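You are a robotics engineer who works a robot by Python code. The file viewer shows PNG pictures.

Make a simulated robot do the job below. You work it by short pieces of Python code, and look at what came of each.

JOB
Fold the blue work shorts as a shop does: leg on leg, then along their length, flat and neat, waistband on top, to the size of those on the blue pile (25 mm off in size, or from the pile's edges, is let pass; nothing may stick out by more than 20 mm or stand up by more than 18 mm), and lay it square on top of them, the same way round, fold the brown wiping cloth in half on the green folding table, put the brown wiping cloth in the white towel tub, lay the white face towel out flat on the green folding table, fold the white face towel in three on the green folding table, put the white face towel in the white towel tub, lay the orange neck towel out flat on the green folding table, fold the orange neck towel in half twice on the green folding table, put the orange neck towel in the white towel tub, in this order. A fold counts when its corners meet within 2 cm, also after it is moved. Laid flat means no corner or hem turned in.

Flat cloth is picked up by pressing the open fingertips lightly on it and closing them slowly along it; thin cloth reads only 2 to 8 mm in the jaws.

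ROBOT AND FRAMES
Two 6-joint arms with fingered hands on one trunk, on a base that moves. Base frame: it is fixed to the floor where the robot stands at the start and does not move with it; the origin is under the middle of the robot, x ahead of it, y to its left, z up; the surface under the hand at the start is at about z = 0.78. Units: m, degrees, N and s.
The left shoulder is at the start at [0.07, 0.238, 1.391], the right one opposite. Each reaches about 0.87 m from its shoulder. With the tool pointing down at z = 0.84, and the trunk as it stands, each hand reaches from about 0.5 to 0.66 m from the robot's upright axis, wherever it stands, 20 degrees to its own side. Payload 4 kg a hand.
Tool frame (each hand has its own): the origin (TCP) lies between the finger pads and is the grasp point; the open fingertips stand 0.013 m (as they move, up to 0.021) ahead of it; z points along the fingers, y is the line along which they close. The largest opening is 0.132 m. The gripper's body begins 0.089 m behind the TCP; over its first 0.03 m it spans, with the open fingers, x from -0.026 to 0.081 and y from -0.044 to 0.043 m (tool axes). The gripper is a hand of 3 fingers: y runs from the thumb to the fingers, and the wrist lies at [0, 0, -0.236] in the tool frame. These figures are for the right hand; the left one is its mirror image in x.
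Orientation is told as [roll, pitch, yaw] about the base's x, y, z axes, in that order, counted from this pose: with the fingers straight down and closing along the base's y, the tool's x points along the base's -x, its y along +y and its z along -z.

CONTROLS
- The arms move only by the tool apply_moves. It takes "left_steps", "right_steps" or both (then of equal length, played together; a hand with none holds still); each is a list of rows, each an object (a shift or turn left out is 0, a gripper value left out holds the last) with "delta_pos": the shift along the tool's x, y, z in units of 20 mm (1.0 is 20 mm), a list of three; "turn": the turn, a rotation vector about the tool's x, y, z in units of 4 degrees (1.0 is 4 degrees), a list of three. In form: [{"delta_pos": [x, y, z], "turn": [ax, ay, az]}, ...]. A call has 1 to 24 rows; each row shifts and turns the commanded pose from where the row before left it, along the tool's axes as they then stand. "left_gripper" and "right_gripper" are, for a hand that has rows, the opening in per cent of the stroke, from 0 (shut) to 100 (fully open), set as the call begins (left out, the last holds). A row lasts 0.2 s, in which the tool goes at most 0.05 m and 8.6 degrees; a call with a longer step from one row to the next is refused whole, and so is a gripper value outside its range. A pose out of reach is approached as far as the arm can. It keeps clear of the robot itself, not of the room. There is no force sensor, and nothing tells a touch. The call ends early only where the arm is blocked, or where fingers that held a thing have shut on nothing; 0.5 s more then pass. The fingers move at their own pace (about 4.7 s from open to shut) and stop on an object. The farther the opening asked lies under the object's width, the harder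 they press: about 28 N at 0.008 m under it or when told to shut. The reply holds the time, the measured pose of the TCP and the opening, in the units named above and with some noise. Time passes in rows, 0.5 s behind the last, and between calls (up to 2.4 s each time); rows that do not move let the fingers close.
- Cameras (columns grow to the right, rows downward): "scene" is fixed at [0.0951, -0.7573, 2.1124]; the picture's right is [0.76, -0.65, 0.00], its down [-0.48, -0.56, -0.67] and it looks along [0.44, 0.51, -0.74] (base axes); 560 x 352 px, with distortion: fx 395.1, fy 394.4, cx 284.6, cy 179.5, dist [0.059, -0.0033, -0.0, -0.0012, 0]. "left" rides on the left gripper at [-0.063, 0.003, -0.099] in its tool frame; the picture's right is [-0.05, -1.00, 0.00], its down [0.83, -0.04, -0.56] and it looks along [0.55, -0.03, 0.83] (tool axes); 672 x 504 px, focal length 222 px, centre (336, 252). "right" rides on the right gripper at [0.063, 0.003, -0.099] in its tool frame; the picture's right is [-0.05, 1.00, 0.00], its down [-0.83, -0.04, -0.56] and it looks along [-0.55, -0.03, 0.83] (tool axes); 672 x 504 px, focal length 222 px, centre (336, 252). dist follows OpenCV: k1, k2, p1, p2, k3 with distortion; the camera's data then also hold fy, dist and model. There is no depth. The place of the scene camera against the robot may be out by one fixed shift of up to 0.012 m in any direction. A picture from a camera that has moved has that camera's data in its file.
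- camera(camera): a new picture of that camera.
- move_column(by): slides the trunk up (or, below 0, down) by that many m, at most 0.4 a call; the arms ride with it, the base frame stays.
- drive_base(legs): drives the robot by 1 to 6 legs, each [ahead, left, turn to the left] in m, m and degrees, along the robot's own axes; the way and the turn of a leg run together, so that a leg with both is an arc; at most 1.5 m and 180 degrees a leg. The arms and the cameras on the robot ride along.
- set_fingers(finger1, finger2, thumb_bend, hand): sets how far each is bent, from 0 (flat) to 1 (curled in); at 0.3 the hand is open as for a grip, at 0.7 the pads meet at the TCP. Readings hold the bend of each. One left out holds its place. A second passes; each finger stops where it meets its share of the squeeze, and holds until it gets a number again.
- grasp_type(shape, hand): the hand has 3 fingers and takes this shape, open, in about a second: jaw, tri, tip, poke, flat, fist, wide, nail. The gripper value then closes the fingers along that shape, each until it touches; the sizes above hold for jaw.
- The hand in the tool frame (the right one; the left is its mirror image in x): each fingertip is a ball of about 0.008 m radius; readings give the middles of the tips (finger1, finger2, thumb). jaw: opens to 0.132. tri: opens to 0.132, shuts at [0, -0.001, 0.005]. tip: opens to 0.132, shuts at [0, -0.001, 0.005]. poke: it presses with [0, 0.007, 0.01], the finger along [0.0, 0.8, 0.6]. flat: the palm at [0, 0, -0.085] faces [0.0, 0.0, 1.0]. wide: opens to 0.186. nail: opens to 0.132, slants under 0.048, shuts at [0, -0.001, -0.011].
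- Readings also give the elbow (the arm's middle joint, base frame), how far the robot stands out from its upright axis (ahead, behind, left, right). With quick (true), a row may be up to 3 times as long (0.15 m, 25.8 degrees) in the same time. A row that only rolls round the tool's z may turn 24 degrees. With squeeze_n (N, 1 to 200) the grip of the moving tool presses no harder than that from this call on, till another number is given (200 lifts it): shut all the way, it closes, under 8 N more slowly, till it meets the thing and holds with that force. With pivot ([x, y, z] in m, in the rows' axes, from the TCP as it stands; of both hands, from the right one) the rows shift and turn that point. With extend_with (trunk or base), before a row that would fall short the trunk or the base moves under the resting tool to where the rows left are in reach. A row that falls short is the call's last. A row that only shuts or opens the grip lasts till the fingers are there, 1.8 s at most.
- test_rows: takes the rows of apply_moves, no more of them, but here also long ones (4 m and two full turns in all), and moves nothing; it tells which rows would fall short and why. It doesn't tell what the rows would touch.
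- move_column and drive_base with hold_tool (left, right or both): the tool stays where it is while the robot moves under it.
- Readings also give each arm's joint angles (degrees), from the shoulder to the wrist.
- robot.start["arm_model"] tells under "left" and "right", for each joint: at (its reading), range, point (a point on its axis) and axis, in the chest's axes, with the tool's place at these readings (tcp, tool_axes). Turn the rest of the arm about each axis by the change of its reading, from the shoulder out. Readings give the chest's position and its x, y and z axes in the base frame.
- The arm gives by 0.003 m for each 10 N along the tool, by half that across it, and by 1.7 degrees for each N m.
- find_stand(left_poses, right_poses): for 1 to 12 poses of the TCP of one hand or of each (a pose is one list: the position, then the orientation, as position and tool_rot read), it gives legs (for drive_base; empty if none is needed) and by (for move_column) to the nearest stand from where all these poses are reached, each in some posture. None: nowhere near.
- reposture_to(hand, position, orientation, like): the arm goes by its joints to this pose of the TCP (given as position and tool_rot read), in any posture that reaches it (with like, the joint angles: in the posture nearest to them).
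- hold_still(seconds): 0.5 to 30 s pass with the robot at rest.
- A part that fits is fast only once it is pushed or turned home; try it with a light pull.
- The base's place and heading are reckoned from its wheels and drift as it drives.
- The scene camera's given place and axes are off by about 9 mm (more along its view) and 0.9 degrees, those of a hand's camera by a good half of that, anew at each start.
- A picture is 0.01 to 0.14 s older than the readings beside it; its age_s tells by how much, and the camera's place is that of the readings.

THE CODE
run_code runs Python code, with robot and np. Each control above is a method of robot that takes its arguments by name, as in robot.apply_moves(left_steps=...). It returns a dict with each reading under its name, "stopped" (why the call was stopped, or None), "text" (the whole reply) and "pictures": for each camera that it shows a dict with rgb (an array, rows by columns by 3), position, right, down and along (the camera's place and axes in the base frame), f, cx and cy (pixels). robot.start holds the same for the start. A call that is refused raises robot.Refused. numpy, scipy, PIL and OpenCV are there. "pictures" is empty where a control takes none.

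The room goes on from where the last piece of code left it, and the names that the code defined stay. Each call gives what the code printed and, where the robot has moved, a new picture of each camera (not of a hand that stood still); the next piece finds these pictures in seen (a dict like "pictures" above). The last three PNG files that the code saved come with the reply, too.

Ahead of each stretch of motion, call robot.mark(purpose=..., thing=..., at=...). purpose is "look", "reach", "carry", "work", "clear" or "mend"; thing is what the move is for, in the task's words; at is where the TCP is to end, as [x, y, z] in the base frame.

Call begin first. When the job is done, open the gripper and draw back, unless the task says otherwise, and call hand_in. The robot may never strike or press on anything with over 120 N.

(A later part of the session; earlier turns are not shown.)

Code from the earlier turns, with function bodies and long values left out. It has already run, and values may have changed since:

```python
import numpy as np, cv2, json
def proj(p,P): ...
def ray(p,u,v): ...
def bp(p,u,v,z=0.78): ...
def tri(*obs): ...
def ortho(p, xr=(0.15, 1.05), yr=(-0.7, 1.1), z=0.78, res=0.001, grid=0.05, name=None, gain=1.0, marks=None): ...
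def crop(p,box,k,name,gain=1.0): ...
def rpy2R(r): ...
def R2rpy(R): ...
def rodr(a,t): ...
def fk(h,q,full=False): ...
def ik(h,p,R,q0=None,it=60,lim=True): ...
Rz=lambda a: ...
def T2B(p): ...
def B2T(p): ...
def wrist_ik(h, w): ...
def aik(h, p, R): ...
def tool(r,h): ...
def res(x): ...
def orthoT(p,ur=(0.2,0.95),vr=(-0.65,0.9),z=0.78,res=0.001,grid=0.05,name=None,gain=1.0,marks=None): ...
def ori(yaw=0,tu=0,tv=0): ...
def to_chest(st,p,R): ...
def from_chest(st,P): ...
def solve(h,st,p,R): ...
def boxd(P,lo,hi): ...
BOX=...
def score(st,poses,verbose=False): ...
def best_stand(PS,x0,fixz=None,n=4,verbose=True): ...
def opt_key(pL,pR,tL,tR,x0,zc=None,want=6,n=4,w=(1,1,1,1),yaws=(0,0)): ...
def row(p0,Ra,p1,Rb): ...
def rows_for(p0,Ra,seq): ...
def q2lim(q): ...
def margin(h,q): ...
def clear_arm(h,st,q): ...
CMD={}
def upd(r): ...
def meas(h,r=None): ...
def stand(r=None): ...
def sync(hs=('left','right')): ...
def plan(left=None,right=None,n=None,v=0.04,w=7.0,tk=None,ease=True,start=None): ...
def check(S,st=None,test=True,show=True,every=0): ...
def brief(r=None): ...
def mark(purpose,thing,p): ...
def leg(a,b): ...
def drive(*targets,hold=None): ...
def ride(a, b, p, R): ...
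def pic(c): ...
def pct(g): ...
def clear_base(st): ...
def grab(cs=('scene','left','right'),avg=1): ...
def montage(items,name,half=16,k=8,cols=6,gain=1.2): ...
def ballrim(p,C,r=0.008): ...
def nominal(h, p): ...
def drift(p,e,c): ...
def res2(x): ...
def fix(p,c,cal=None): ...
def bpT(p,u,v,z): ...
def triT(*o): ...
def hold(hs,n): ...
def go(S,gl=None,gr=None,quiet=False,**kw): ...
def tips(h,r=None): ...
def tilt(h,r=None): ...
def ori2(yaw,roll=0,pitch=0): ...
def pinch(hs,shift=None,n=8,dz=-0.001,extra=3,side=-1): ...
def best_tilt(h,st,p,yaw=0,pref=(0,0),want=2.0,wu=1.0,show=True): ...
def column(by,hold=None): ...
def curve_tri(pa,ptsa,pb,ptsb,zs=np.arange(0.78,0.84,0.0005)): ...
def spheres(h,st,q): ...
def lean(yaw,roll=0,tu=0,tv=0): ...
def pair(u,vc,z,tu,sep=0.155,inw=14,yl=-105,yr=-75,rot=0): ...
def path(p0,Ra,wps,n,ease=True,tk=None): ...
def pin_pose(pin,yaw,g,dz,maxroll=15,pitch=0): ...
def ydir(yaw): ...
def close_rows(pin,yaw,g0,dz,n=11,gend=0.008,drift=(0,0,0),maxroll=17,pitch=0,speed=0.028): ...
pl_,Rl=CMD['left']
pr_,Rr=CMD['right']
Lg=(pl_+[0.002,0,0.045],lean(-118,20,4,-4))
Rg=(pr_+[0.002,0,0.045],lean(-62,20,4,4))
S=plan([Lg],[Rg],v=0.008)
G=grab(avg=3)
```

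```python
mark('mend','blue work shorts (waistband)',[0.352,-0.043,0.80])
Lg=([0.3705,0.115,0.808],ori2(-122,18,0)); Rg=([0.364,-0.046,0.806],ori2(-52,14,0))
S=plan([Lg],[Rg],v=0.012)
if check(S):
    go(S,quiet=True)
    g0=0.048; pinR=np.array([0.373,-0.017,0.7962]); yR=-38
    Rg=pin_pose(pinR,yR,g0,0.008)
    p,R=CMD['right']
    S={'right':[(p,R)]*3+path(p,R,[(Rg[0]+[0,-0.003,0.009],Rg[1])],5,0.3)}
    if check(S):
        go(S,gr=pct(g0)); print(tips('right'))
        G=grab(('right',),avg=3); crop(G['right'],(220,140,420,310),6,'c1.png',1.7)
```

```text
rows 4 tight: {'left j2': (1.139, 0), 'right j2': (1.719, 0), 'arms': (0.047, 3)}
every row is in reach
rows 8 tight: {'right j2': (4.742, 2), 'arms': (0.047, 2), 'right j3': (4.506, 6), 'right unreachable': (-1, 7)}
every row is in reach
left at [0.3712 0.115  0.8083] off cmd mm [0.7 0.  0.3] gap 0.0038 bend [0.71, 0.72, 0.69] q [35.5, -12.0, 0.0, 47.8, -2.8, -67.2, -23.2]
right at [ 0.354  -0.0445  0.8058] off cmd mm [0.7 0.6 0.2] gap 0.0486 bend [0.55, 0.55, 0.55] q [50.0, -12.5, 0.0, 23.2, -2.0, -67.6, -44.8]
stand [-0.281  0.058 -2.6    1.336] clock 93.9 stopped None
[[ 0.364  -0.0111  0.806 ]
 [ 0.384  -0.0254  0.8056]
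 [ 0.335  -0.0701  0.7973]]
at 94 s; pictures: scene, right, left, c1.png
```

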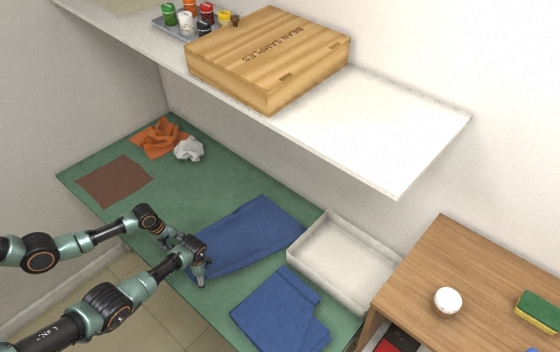

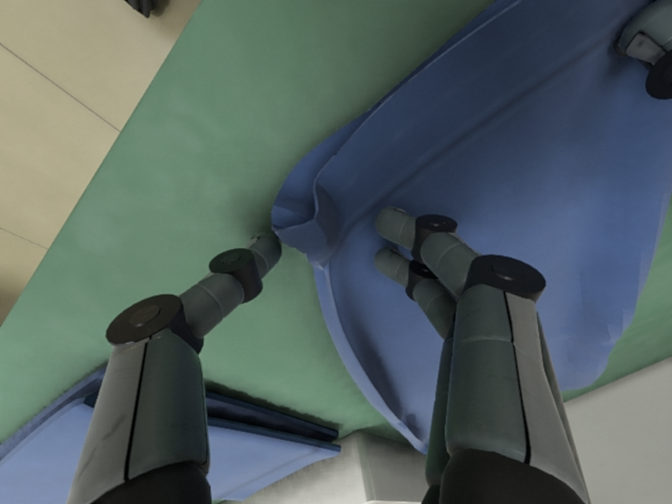

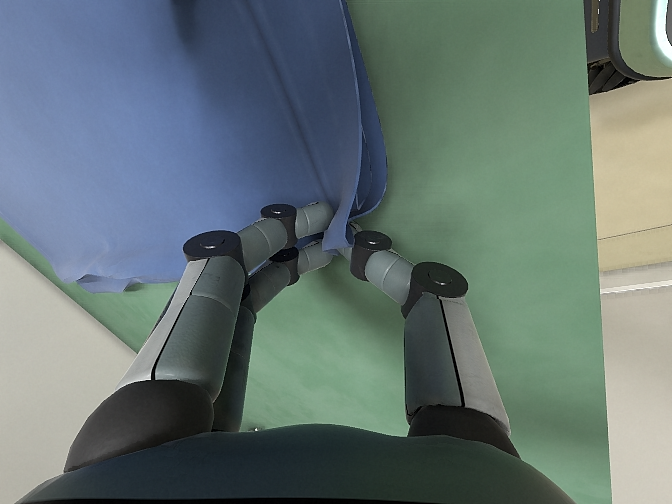

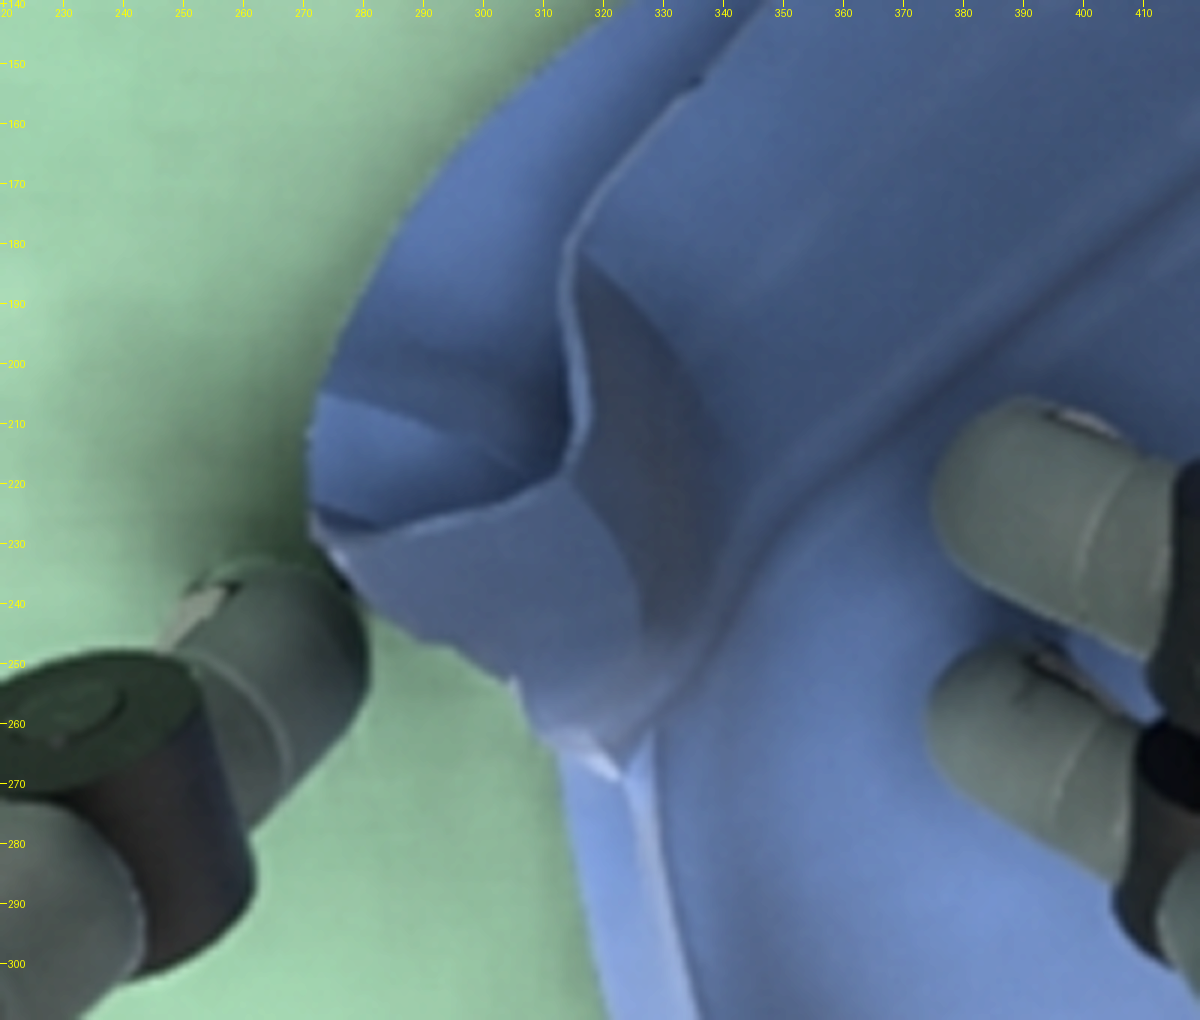

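```python
pinR=np.array([0.372,-0.019,0.7958]); Rg=pin_pose(pinR,yR,g0,0.009)
S=plan(right=[Rg],n=3); S['right'].append(Rg)
if check(S):
    go(S); print(tips('right'))
    S={'right':close_rows(pinR,yR,g0,0.009,drift=(0,-0.006,0),maxroll=19)}
    if check(S):
        r=go(S,gr=0); print(r['right_fingertips'],tips('right'))
        G=grab(('right',),avg=2); crop(G['right'],(220,140,420,310),6,'c1.png',1.7)
```

```text
rows 4 tight: {'right unreachable': (-1, 3)}
every row is in reach
left at [0.3708 0.1151 0.8086] off cmd mm [0.3 0.1 0.6] gap 0.0038 bend [0.71, 0.72, 0.69] q [35.7, -12.0, 0.0, 47.5, -2.7, -67.0, -23.1]
right at [ 0.3533 -0.0435  0.799 ] off cmd mm [1.  0.6 3.3] gap 0.049 bend [0.55, 0.55, 0.55] q [52.4, -12.4, 0.0, 17.0, -1.3, -63.6, -44.6]
stand [-0.282  0.058 -2.6    1.336] clock 95.1 stopped None
[[ 0.3634 -0.0101  0.7993]
 [ 0.3834 -0.0245  0.799 ]
 [ 0.3343 -0.069   0.7904]]
rows 11 tight: {'right unreachable': (-1, 2), 'right j2': (6.511, 5), 'right j3': (3.867, 3)}
every row is in reach
left at [0.3715 0.1149 0.8084] off cmd mm [ 1.  -0.1  0.4] gap 0.0042 bend [0.71, 0.72, 0.69] q [35.6, -12.0, 0.0, 47.6, -2.8, -67.1, -23.1]
right at [ 0.3651 -0.0346  0.7991] off cmd mm [0.8 0.3 2.3] gap 0.0 bend [0.72, 0.72, 0.67] q [43.1, -10.7, 0.0, 32.9, 7.0, -63.6, -50.5]
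stand [-0.281  0.058 -2.6    1.336] clock 97.8 stopped None
[[0.0111, 0.0031, 0.005], [-0.0119, 0.0025, 0.0053], [0.0002, -0.0136, 0.0036]] [[ 0.3592 -0.0241  0.7954]
 [ 0.377  -0.0387  0.7949]
 [ 0.3577 -0.0436  0.7913]]
at 98 s; pictures: scene, right, c1.png
```

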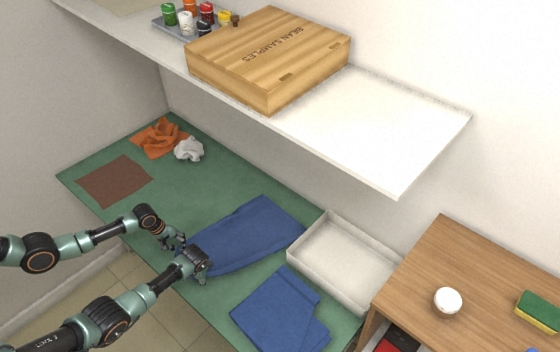

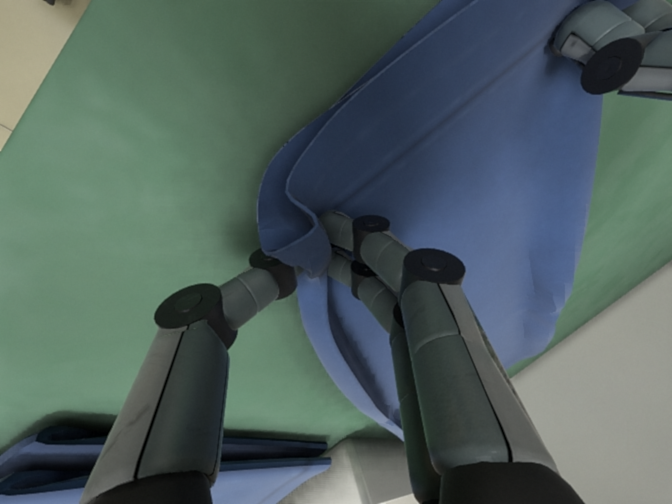

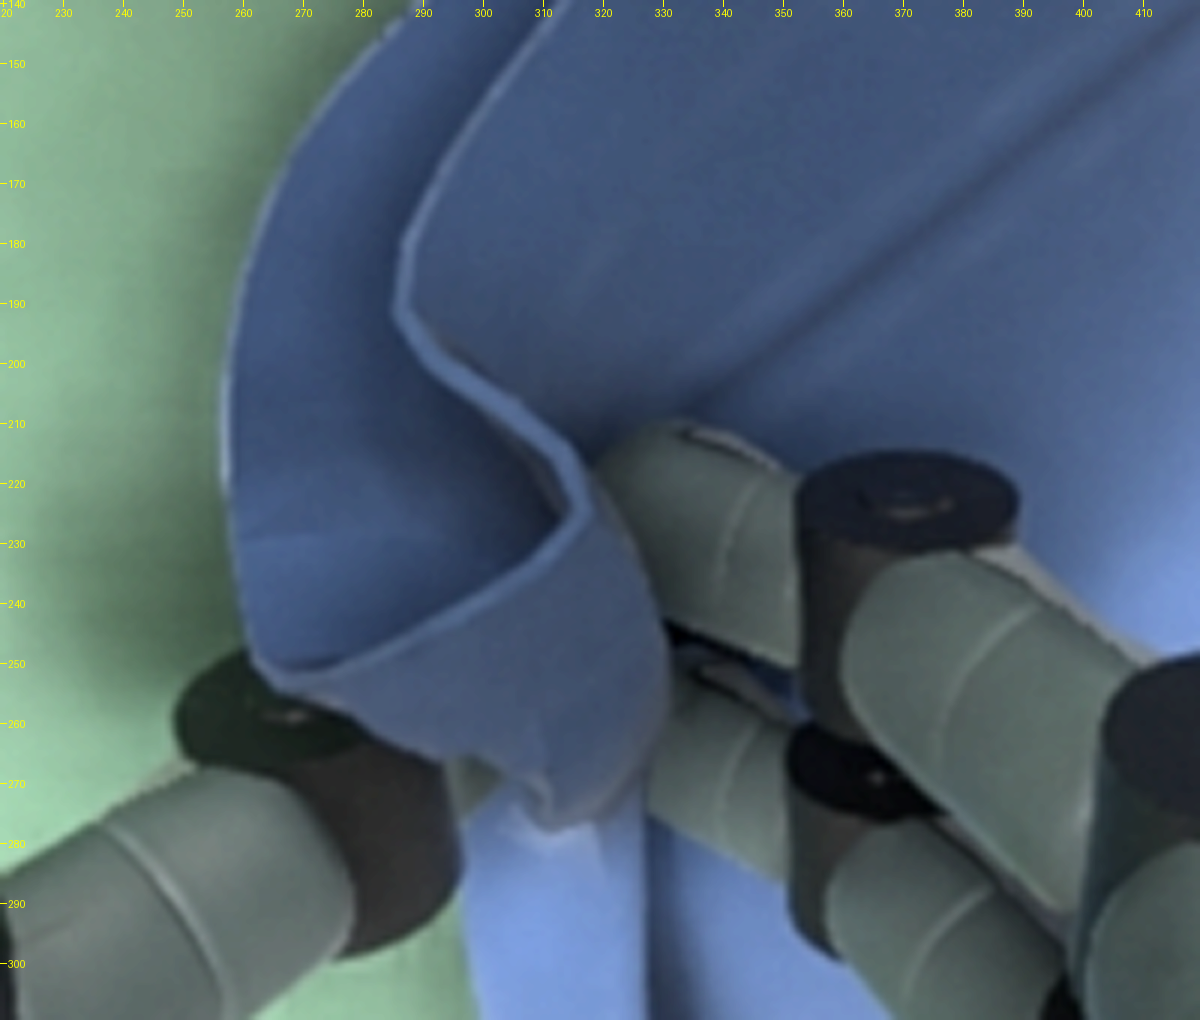

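```python
Lg=([0.385,0.113,0.93],lean(-112,14,10,-14)); Rg=([0.379,-0.033,0.93],lean(-52,16,14,14))
Lm=([0.373,0.115,0.84],lean(-118,18,3,-6)); Rm=([0.367,-0.034,0.84],lean(-44,19,4,4))
S=plan([Lm,Lg],[Rm,Rg],v=0.014)
if check(S):
    mark('carry','blue work shorts',Rg[0])
    r=go(S); print(r['left_fingertips'],r['right_fingertips'])
    G=grab(avg=2); crop(G['scene'],(140,180,320,310),7,'c3.png',1.5)
```

```text
rows 14 tight: {'left j2': (2.286, 7), 'right j2': (2.172, 13)}
every row is in reach
left at [0.3852 0.1129 0.9293] off cmd mm [ 0.2 -0.1 -0.7] gap 0.0038 bend [0.71, 0.72, 0.69] q [30.3, -11.1, 0.0, 75.2, 6.2, -80.3, -14.5]
right at [ 0.3789 -0.0327  0.9306] off cmd mm [-0.1  0.3  0.6] gap 0.0 bend [0.72, 0.72, 0.67] q [29.1, -10.7, 0.0, 74.9, 13.8, -76.9, -37.2]
stand [-0.28   0.058 -2.6    1.336] clock 101.6 stopped None
[[-0.0113, 0.0056, 0.0031], [0.012, 0.0071, 0.0024], [0.0004, -0.0088, 0.0042]] [[0.0114, 0.003, 0.0056], [-0.0114, 0.0024, 0.0059], [-0.0007, -0.0133, 0.0036]]
at 102 s; pictures: scene, right, left, c3.png
```

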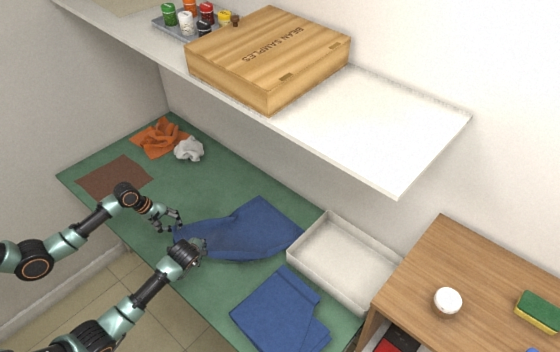

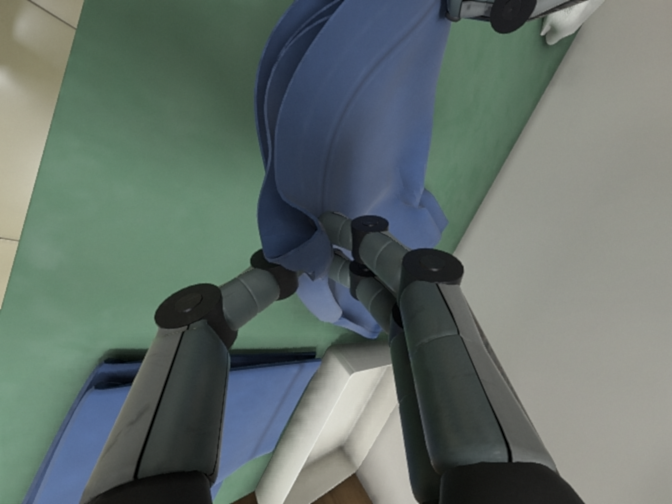

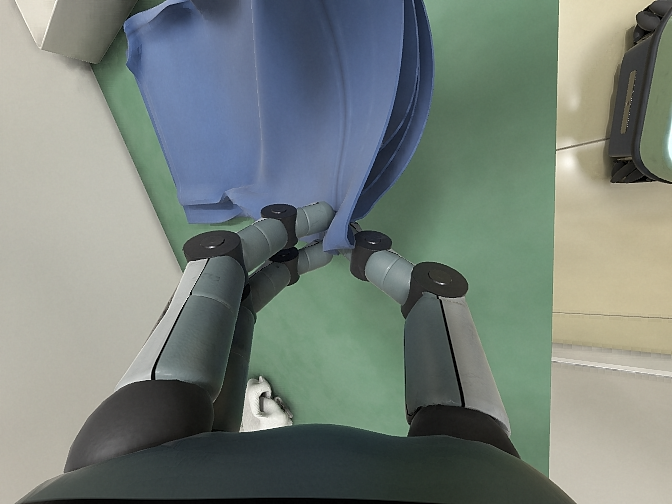

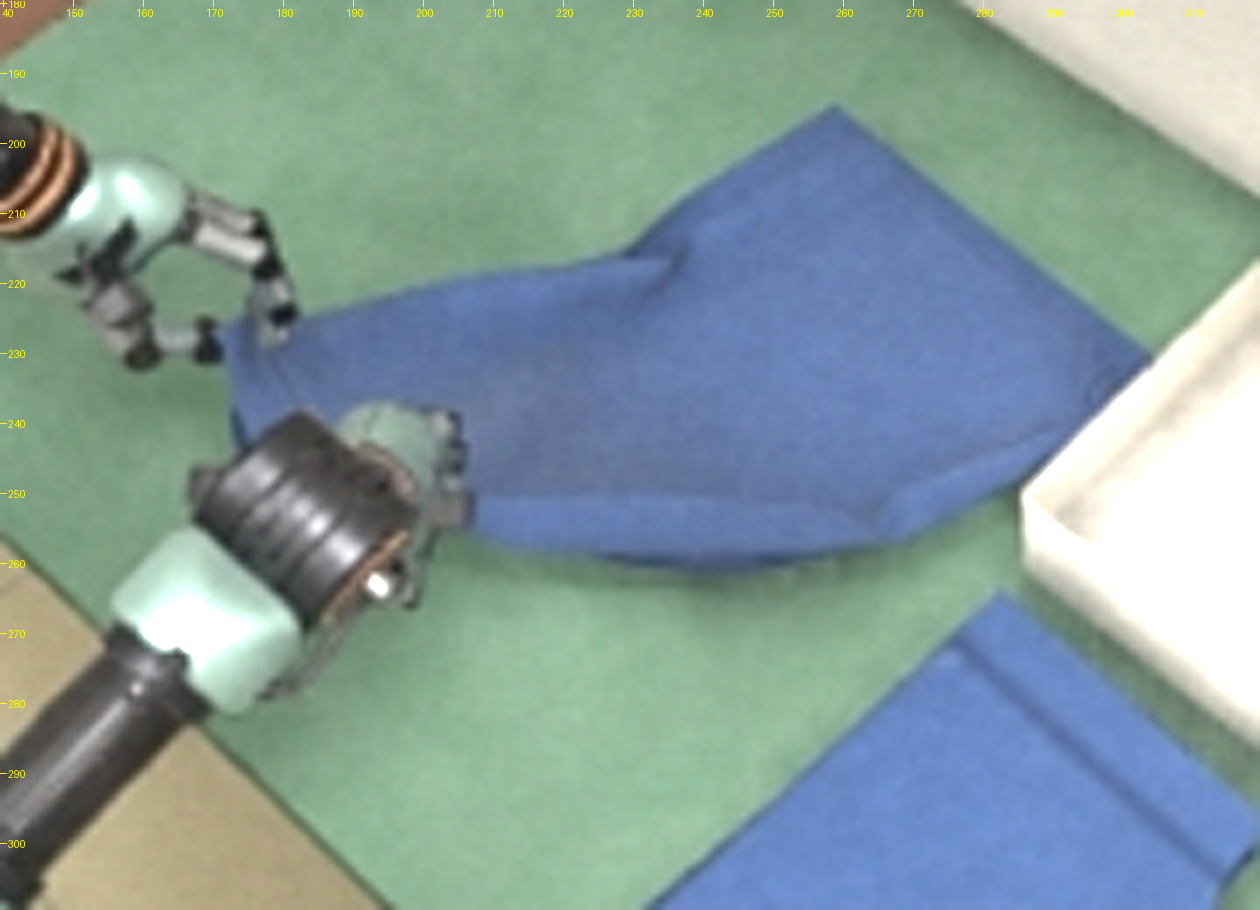

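```python
def both(u,vc,z,tu,sep=0.153,inl=18,inr=24,yl=-106,yr=-62,rot=-2.3):
    M=Rz(rot); c=np.array([u,vc,z])
    return (c+M@[0,sep/2,0],M@ori(yl,tu,-inl)),(c+M@[0,-sep/2,0],M@ori(yr,tu,inr))
A=both(0.42,0.04,1.03,25); B=both(0.44,0.04,1.14,28)
S=plan([A[0],B[0]],[A[1],B[1]],v=0.02,ease=0.5)
if check(S):
    r=go(S); print(r['left_fingertips'],r['right_fingertips'])
    G=grab(avg=2); crop(G['scene'],(140,130,320,300),6,'c3.png',1.5)
```

```text
rows 15 tight: {'left j2': (2.848, 0), 'right j2': (2.449, 0)}
every row is in reach
left at [0.4433 0.1165 1.1396] off cmd mm [ 0.2  0.1 -0.4] gap 0.0038 bend [0.71, 0.72, 0.69] q [53.3, -10.2, 0.0, 74.1, 7.8, -97.6, -5.9]
right at [ 0.4369 -0.0357  1.1405] off cmd mm [-0.1  0.7  0.5] gap 0.0 bend [0.72, 0.72, 0.67] q [52.8, -10.9, 0.0, 73.2, 13.2, -94.7, -16.9]
stand [-0.28   0.058 -2.6    1.336] clock 105.2 stopped None
[[-0.0113, 0.0056, 0.0031], [0.0124, 0.0047, 0.0017], [0.0004, -0.0088, 0.0042]] [[0.0114, 0.003, 0.0056], [-0.0111, 0.0007, 0.0064], [-0.0006, -0.0117, 0.0034]]
at 105 s; pictures: scene, right, left, c3.png
```

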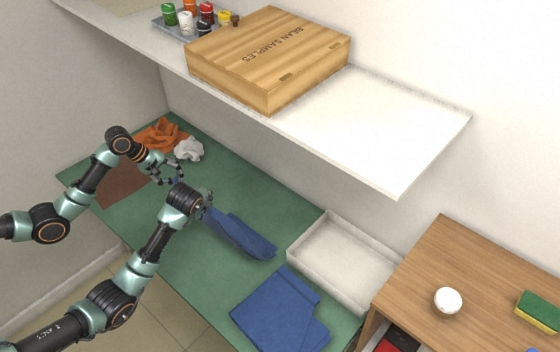

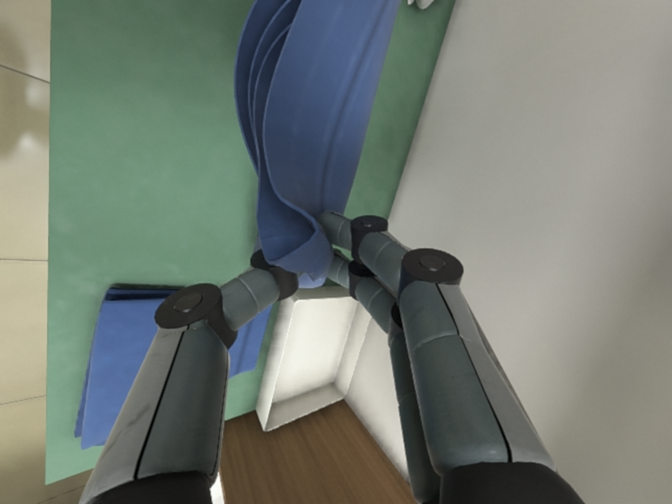

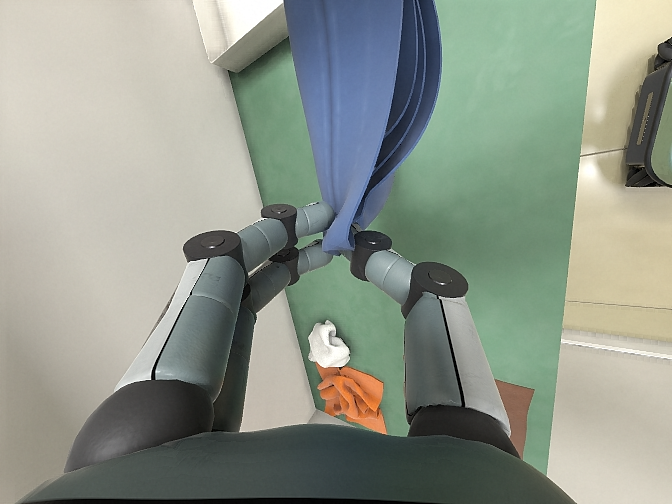

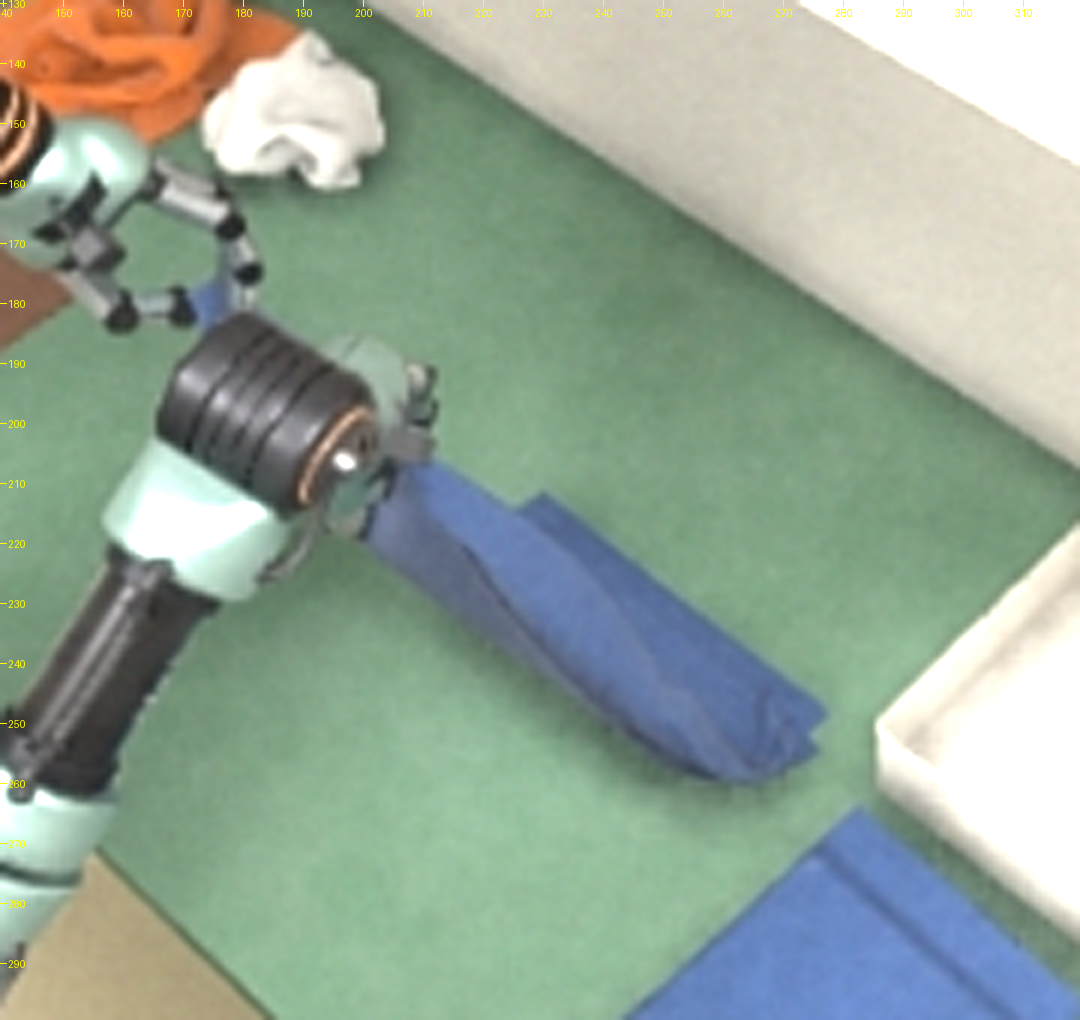

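```python
A=both(0.465,0.04,1.22,33); B=both(0.47,0.04,1.295,38)
S=plan([A[0],B[0]],[A[1],B[1]],v=0.014,ease=0.7)
if check(S):
    r=go(S); print(r['left_fingertips'],r['right_fingertips'])
    G=grab(avg=2); crop(G['scene'],(140,100,320,300),5,'c3.png',1.5)
```

```text
rows 16 tight: {'left j2': (9.15, 0), 'right j2': (8.177, 0)}
every row is in reach
left at [0.4733 0.1163 1.2942] off cmd mm [ 0.3 -0.1 -0.8] gap 0.0038 bend [0.71, 0.72, 0.69] q [69.6, -9.8, 0.0, 69.5, 8.2, -98.9, -3.7]
right at [ 0.467  -0.0358  1.2954] off cmd mm [0.1 0.7 0.4] gap 0.0 bend [0.72, 0.72, 0.67] q [69.3, -10.9, 0.0, 68.4, 12.9, -96.0, -13.4]
stand [-0.279  0.058 -2.6    1.336] clock 109.0 stopped None
[[-0.0113, 0.0056, 0.0031], [0.0124, 0.0047, 0.0017], [0.0004, -0.0088, 0.0042]] [[0.0114, 0.003, 0.0056], [-0.0111, 0.0007, 0.0064], [-0.0006, -0.0117, 0.0034]]
at 109 s; pictures: scene, right, left, c3.png
```

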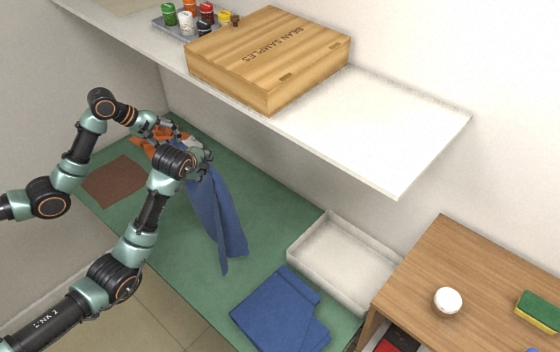

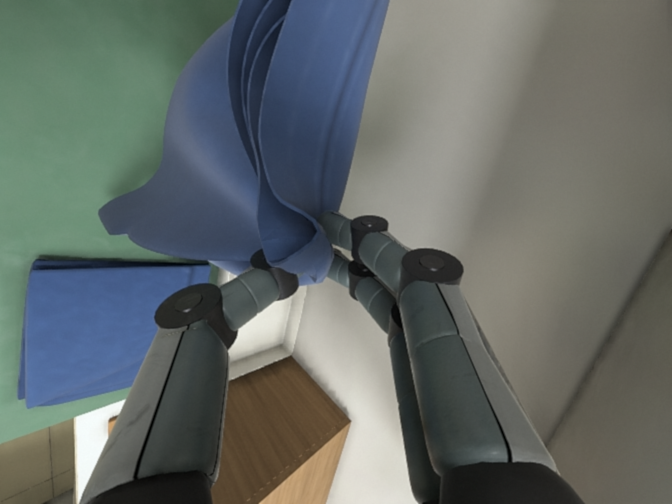

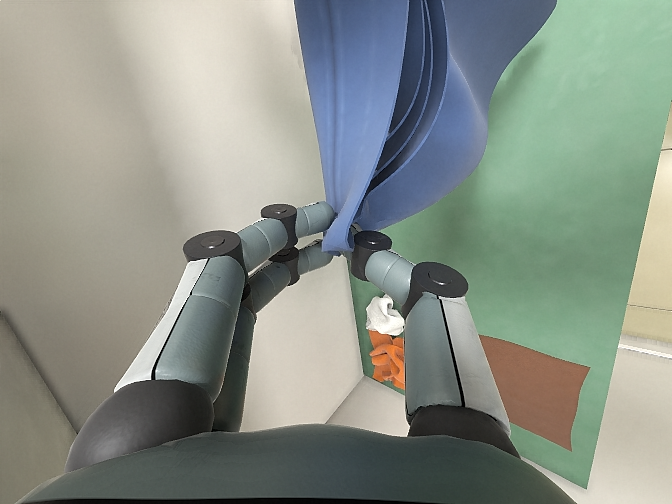

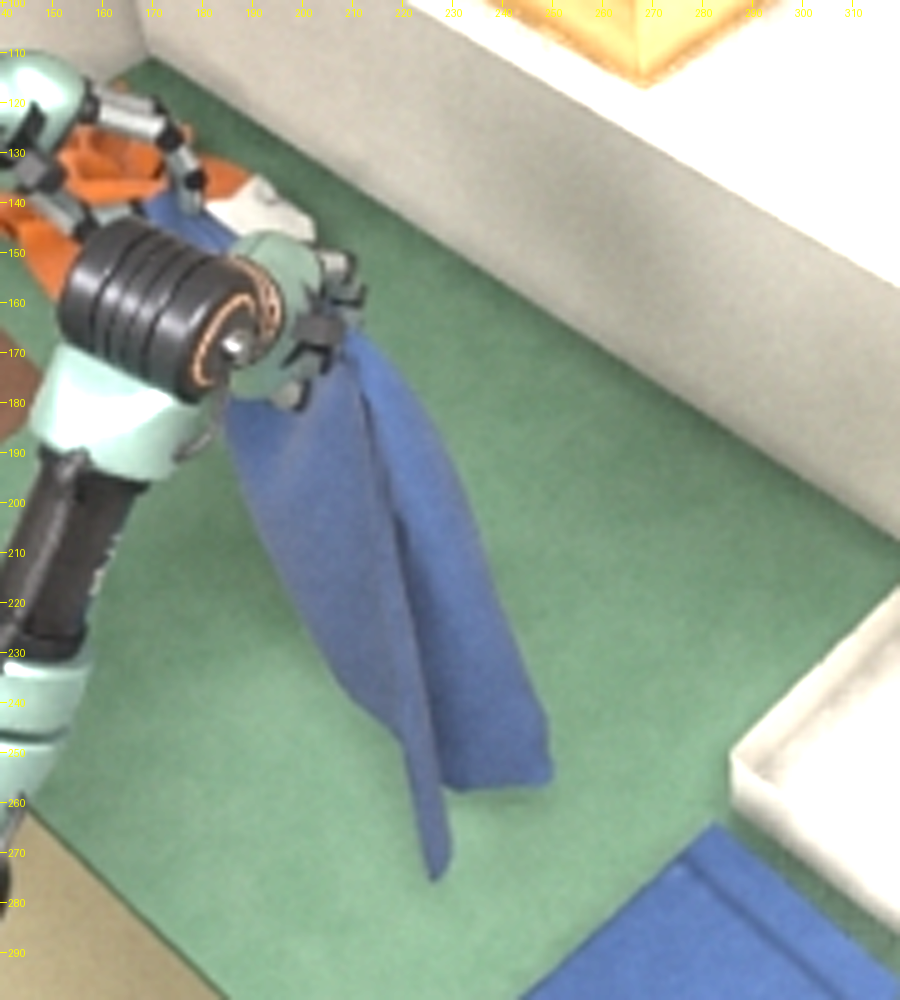

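```python
G=grab(avg=4); crop(G['right'],(60,0,360,320),3,'c1.png',1.4); crop(G['left'],(280,0,600,280),3,'c2.png',1.2)
for a in((100,212),(110,235),(128,235)): print(a,triT((G['right'],*a),(G['scene'],226.8,275.5)))
for z in(0.82,0.85,0.88): print(z,bpT(G['scene'],249,255,z).round(3),bpT(G['scene'],229,257,z).round(3),bpT(G['scene'],226.8,275.5,z).round(3))
print('cabinet top corner',triT((G['right'],351,423),(G['scene'],440.5,213)))
```

```text
(100, 212) (array([ 0.3983, -0.1241,  0.8256]), array([0.0093, 0.0093]))
(110, 235) (array([ 0.398 , -0.1478,  0.8656]), array([0.0033, 0.0033]))
(128, 235) (array([ 0.4107, -0.1456,  0.8569]), array([0.0133, 0.0133]))
0.82 [ 0.523 -0.123  0.82 ] [ 0.467 -0.073  0.82 ] [ 0.409 -0.125  0.82 ]
0.85 [ 0.511 -0.138  0.85 ] [ 0.456 -0.089  0.85 ] [ 0.4   -0.139  0.85 ]
0.88 [ 0.5   -0.153  0.88 ] [ 0.446 -0.105  0.88 ] [ 0.39  -0.154  0.88 ]
cabinet top corner (array([ 0.9024, -0.6167,  1.1376]), array([0.0029, 0.0029]))
at 112 s; pictures: c1.png, c2.png
```

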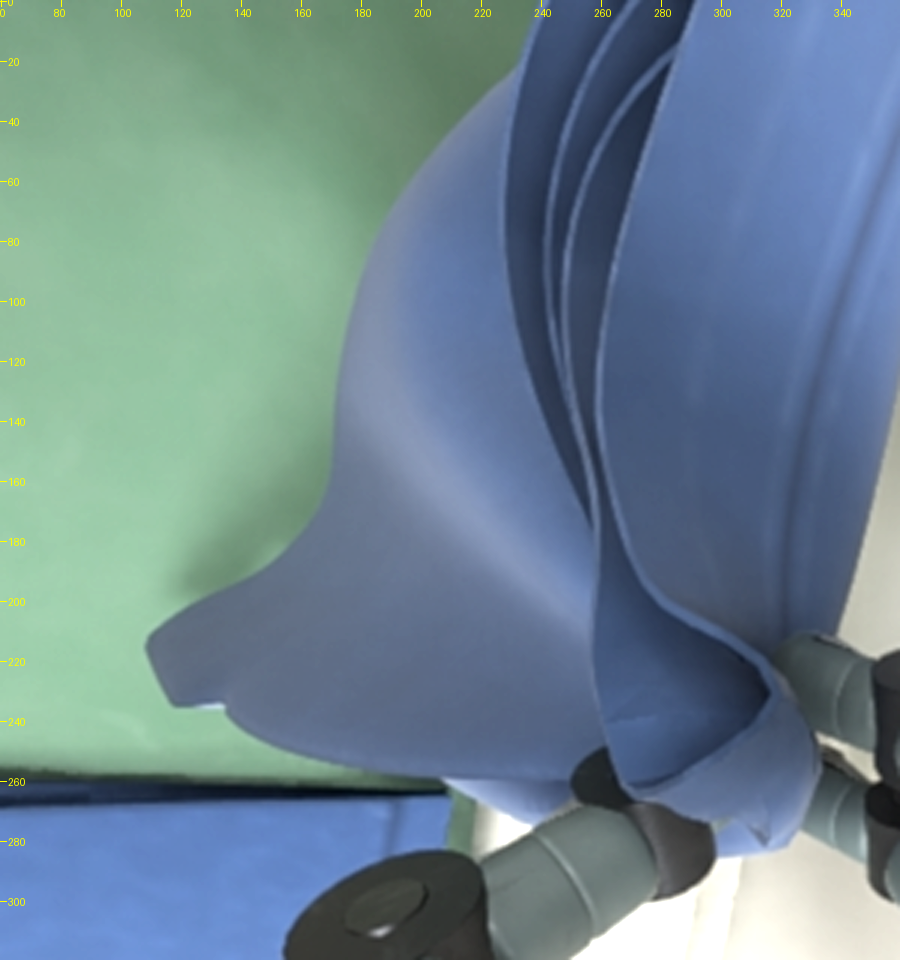

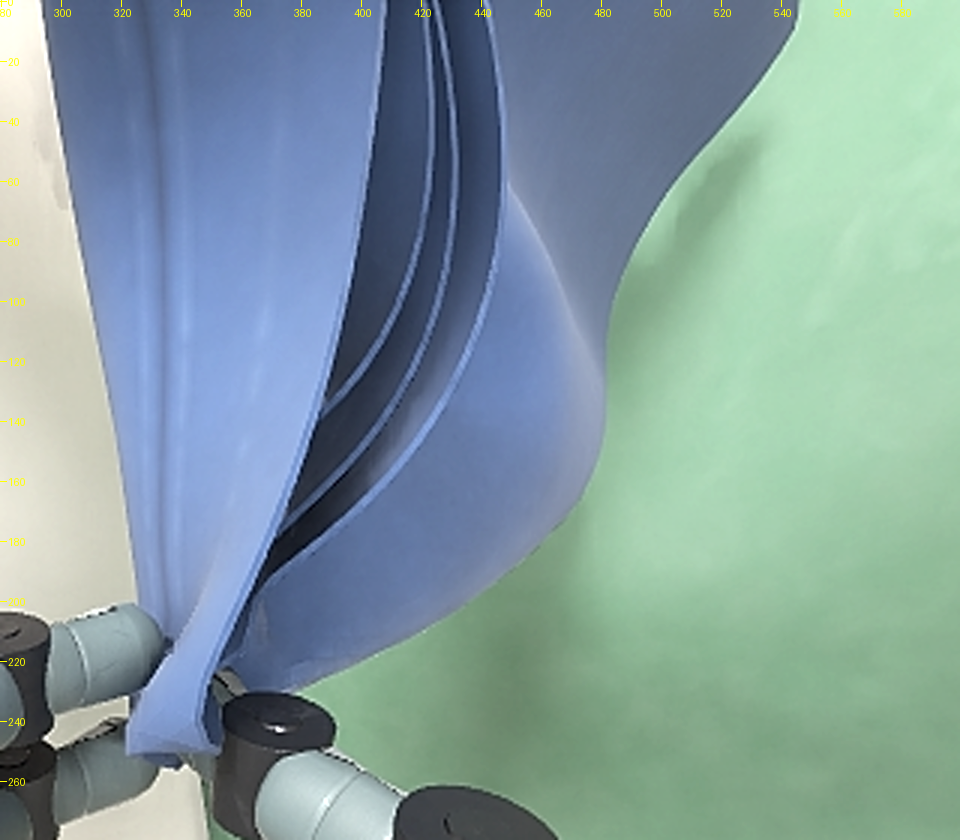

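```python
BOX['cab']=([0.48,-2,0],[1,-0.605,1.15]); BOX['shelf']=([0.54,-0.59,1.47],[1,1,1.8])
vc=-0.327
def sc2(bu,zc,u,z,tu,**k):
    a,b=both(u,vc,z,tu,**k); return round(float(score([bu,vc+0.02,-2.4,zc],{'left':a,'right':b})))
for bu in(-0.28,-0.22,-0.16,-0.10):
    print('base',bu)
    for u,z,tus in((0.58,1.32,(45,55,65)),(0.69,1.32,(60,70,80)),(0.69,1.25,(50,60,70)),(0.58,1.2,(25,35,45)),(0.48,1.15,(10,20,30)),(0.36,1.12,(0,10,20)),(0.27,1.10,(-10,0,10))):
        print('   ',u,z,[(tu,sc2(bu,1.336,u,z,tu)) for tu in tus])
```

```text
base -0.28
    0.58 1.32 [(45, -45), (55, 12), (65, 11)]
    0.69 1.32 [(60, -52), (70, -50), (80, -49)]
    0.69 1.25 [(50, -53), (60, -51), (70, -50)]
    0.58 1.2 [(25, -50), (35, -47), (45, 4)]
    0.48 1.15 [(10, -46), (20, 13), (30, 11)]
    0.36 1.12 [(0, -3), (10, -1), (20, 4)]
    0.27 1.1 [(-10, -19), (0, -16), (10, -11)]
base -0.22
    0.58 1.32 [(45, 11), (55, 10), (65, 7)]
    0.69 1.32 [(60, -46), (70, 2), (80, 9)]
    0.69 1.25 [(50, -47), (60, -45), (70, 4)]
    0.58 1.2 [(25, -44), (35, 13), (45, 10)]
    0.48 1.15 [(10, 8), (20, 10), (30, 6)]
    0.36 1.12 [(0, -14), (10, -10), (20, -4)]
    0.27 1.1 [(-10, -27), (0, -23), (10, -17)]
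base -0.16
    0.58 1.32 [(45, 9), (55, 5), (65, 1)]
    0.69 1.32 [(60, 0), (70, 9), (80, 7)]
    0.69 1.25 [(50, 6), (60, 10), (70, 8)]
    0.58 1.2 [(25, 7), (35, 9), (45, 5)]
    0.48 1.15 [(10, -4), (20, 1), (30, 0)]
    0.36 1.12 [(0, -22), (10, -17), (20, -13)]
    0.27 1.1 [(-10, -34), (0, -29), (10, -27)]
base -0.1
    0.58 1.32 [(45, 5), (55, 0), (65, -6)]
    0.69 1.32 [(60, 0), (70, 4), (80, 1)]
    0.69 1.25 [(50, 6), (60, 5), (70, 2)]
    0.58 1.2 [(25, 5), (35, 4), (45, -1)]
    0.48 1.15 [(10, -13), (20, -7), (30, -8)]
    0.36 1.12 [(0, -29), (10, -22), (20, -30)]
    0.27 1.1 [(-10, -39), (0, -34), (10, -57)]
at 112 s; pictures: none, as the robot has not moved
```

```python
B=both(0.47,0.04,1.325,55,sep=0.157)
S=plan([B[0]],[B[1]],v=0.012,w=3)
if check(S):
    mark('carry','blue work shorts',[0.57,vc,1.325])
    go(S,quiet=True)
    st=stand(); drive(st+[0.095,vc-0.04,0,0])
    upd(robot.hold_still(seconds=1.0)); 
    G=grab(avg=3); crop(G['scene'],(200,130,400,352),5,'c3.png',1.2)
```

```text
rows 8 tight: {'left j2': (7.947, 7), 'right j2': (6.182, 7)}
every row is in reach
legs [[0.112, -0.362, 0.0]] took 2.2
left at [ 0.5733 -0.2457  1.3247] off cmd mm [0. 0. 0.] gap 0.0038 bend [0.71, 0.72, 0.69] q [60.4, -12.5, 0.0, 85.9, 2.7, -89.5, -6.7]
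right at [ 0.5652 -0.402   1.3248] off cmd mm [0. 0. 0.] gap 0.0 bend [0.72, 0.72, 0.67] q [59.9, -14.4, 0.0, 84.7, 5.9, -86.7, -16.7]
stand [-0.18  -0.3   -3.2    1.336] clock 117.7 stopped None
at 119 s; pictures: scene, right, left, c3.png
```

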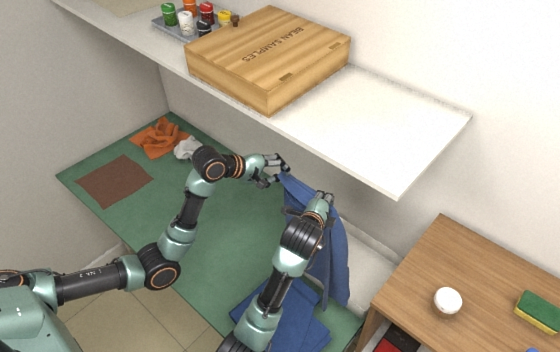

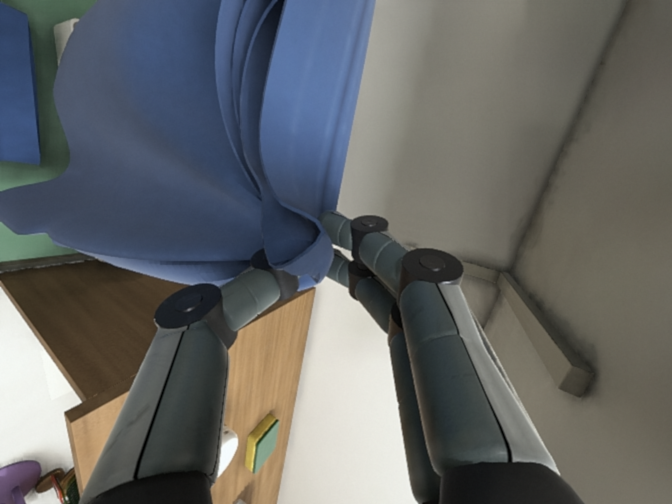

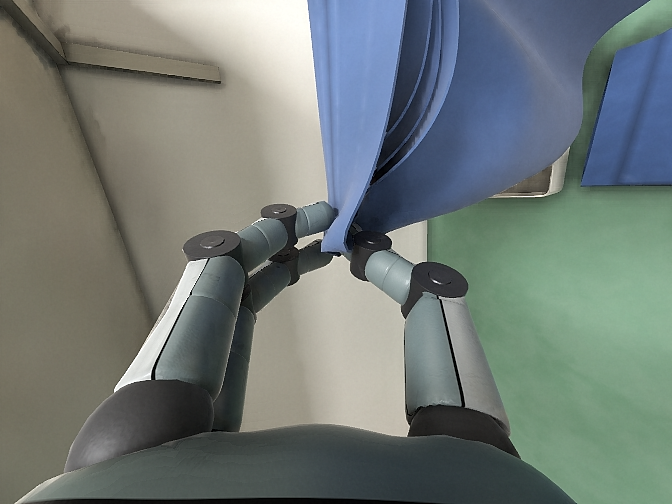

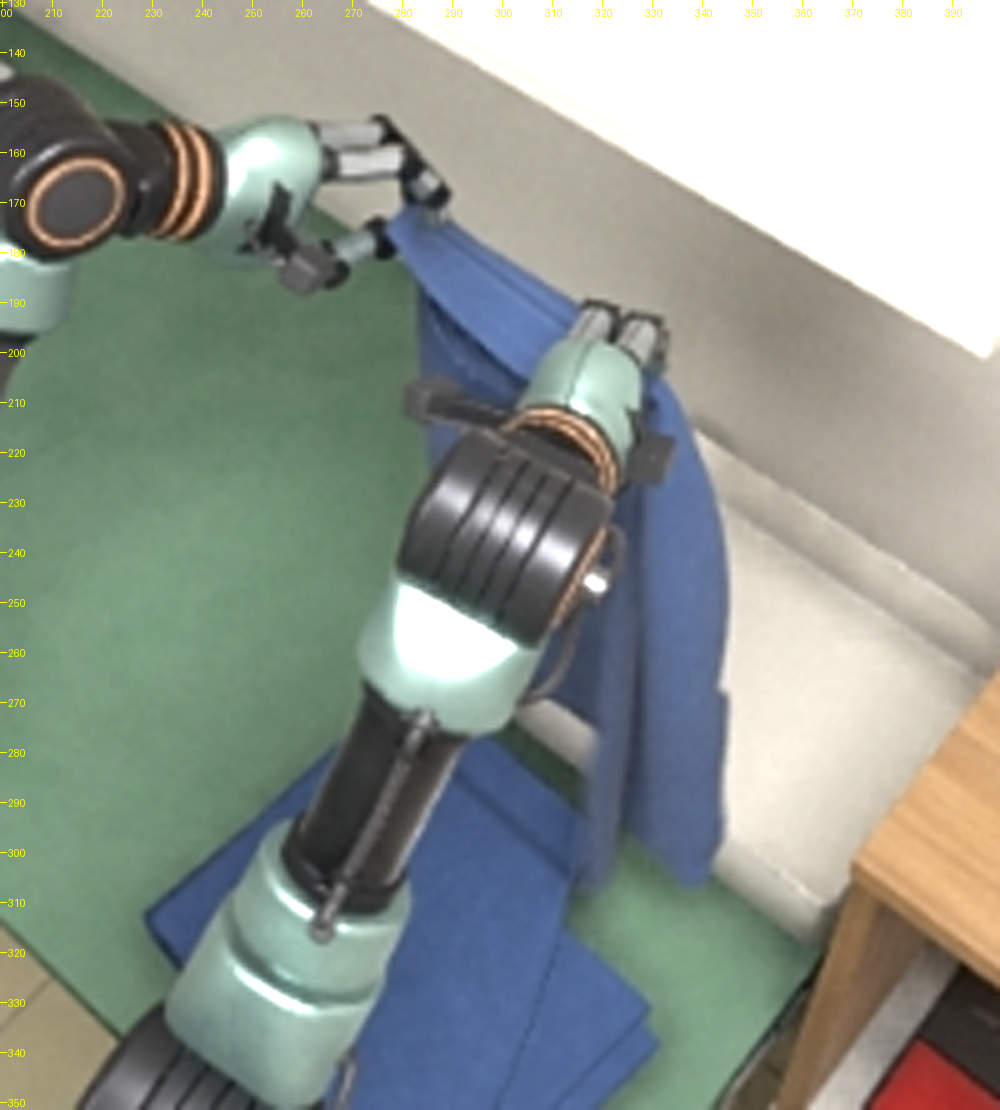

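```python
print('A',bpT(G['left'],581,185,0.809).round(4),'true 0.5761,-0.2332');print('B',bpT(G['right'],40,164.5,0.8105).round(4),'true 0.5683,-0.4213')
print('bracket root',triT((G['right'],503,272),(G['left'],64,50)))
for z in(1.45,1.46,1.48): print(z,bpT(G['right'],560,388,z).round(3),bpT(G['right'],583,393,z).round(3),bpT(G['right'],600,60,z).round(3))
for h in('left','right'):
    print(h,[proj(G['scene'],T2B(t)).round(1).tolist() for t in tips(h)])
```

```text
A [ 0.5852 -0.2273  0.809 ] true 0.5761,-0.2332
B [ 0.5712 -0.4168  0.8105] true 0.5683,-0.4213
bracket root (array([ 0.8554, -0.4352,  1.4589]), array([0.0007, 0.0007]))
1.45 [ 0.614 -0.445  1.45 ] [ 0.599 -0.435  1.45 ] [ 0.788 -0.208  1.45 ]
1.46 [ 0.634 -0.455  1.46 ] [ 0.617 -0.444  1.46 ] [ 0.831 -0.187  1.46 ]
1.48 [ 0.673 -0.476  1.48 ] [ 0.652 -0.462  1.48 ] [ 0.916 -0.144  1.48 ]
left [[283.1, 172.1], [278.6, 167.2], [279.1, 173.6]]
right [[318.0, 198.7], [326.2, 201.2], [321.4, 205.1]]
at 119 s; pictures: none, as the robot has not moved
```

```python
DRIFT=np.array([-0.0055,-0.0058,0.0])
BOX['bracket']=([0.60,-0.47,1.45],[0.9,-0.41,1.5])
vc=-0.325
B=both(0.705,vc-0.003,1.305,72,sep=0.157)
S=plan([B[0]],[B[1]],n=16,ease=1.0)
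if check(S):
    mark('carry','blue work shorts',[0.705,vc,1.305])
    go(S)
    G=grab(avg=1); crop(G['scene'],(240,130,420,352),5,'c3.png',1.2)
```

```text
rows 16 tight: {'left j2': (7.558, 0), 'right j2': (6.945, 0), 'left shelf': (0.05, 11)}
every row is in reach
left at [ 0.7068 -0.2457  1.3053] off cmd mm [-1.4  3.9  0.3] gap 0.0038 bend [0.71, 0.72, 0.69] q [67.4, -9.3, 0.0, 52.4, 5.1, -46.2, -10.0]
right at [ 0.7012 -0.4017  1.3059] off cmd mm [-0.7  4.8  0.9] gap 0.0 bend [0.72, 0.72, 0.67] q [69.3, -10.7, 0.0, 47.1, 11.9, -42.1, -24.6]
stand [-0.181 -0.295 -3.2    1.336] clock 125.8 stopped None
at 126 s; pictures: scene, right, left, c3.png
```

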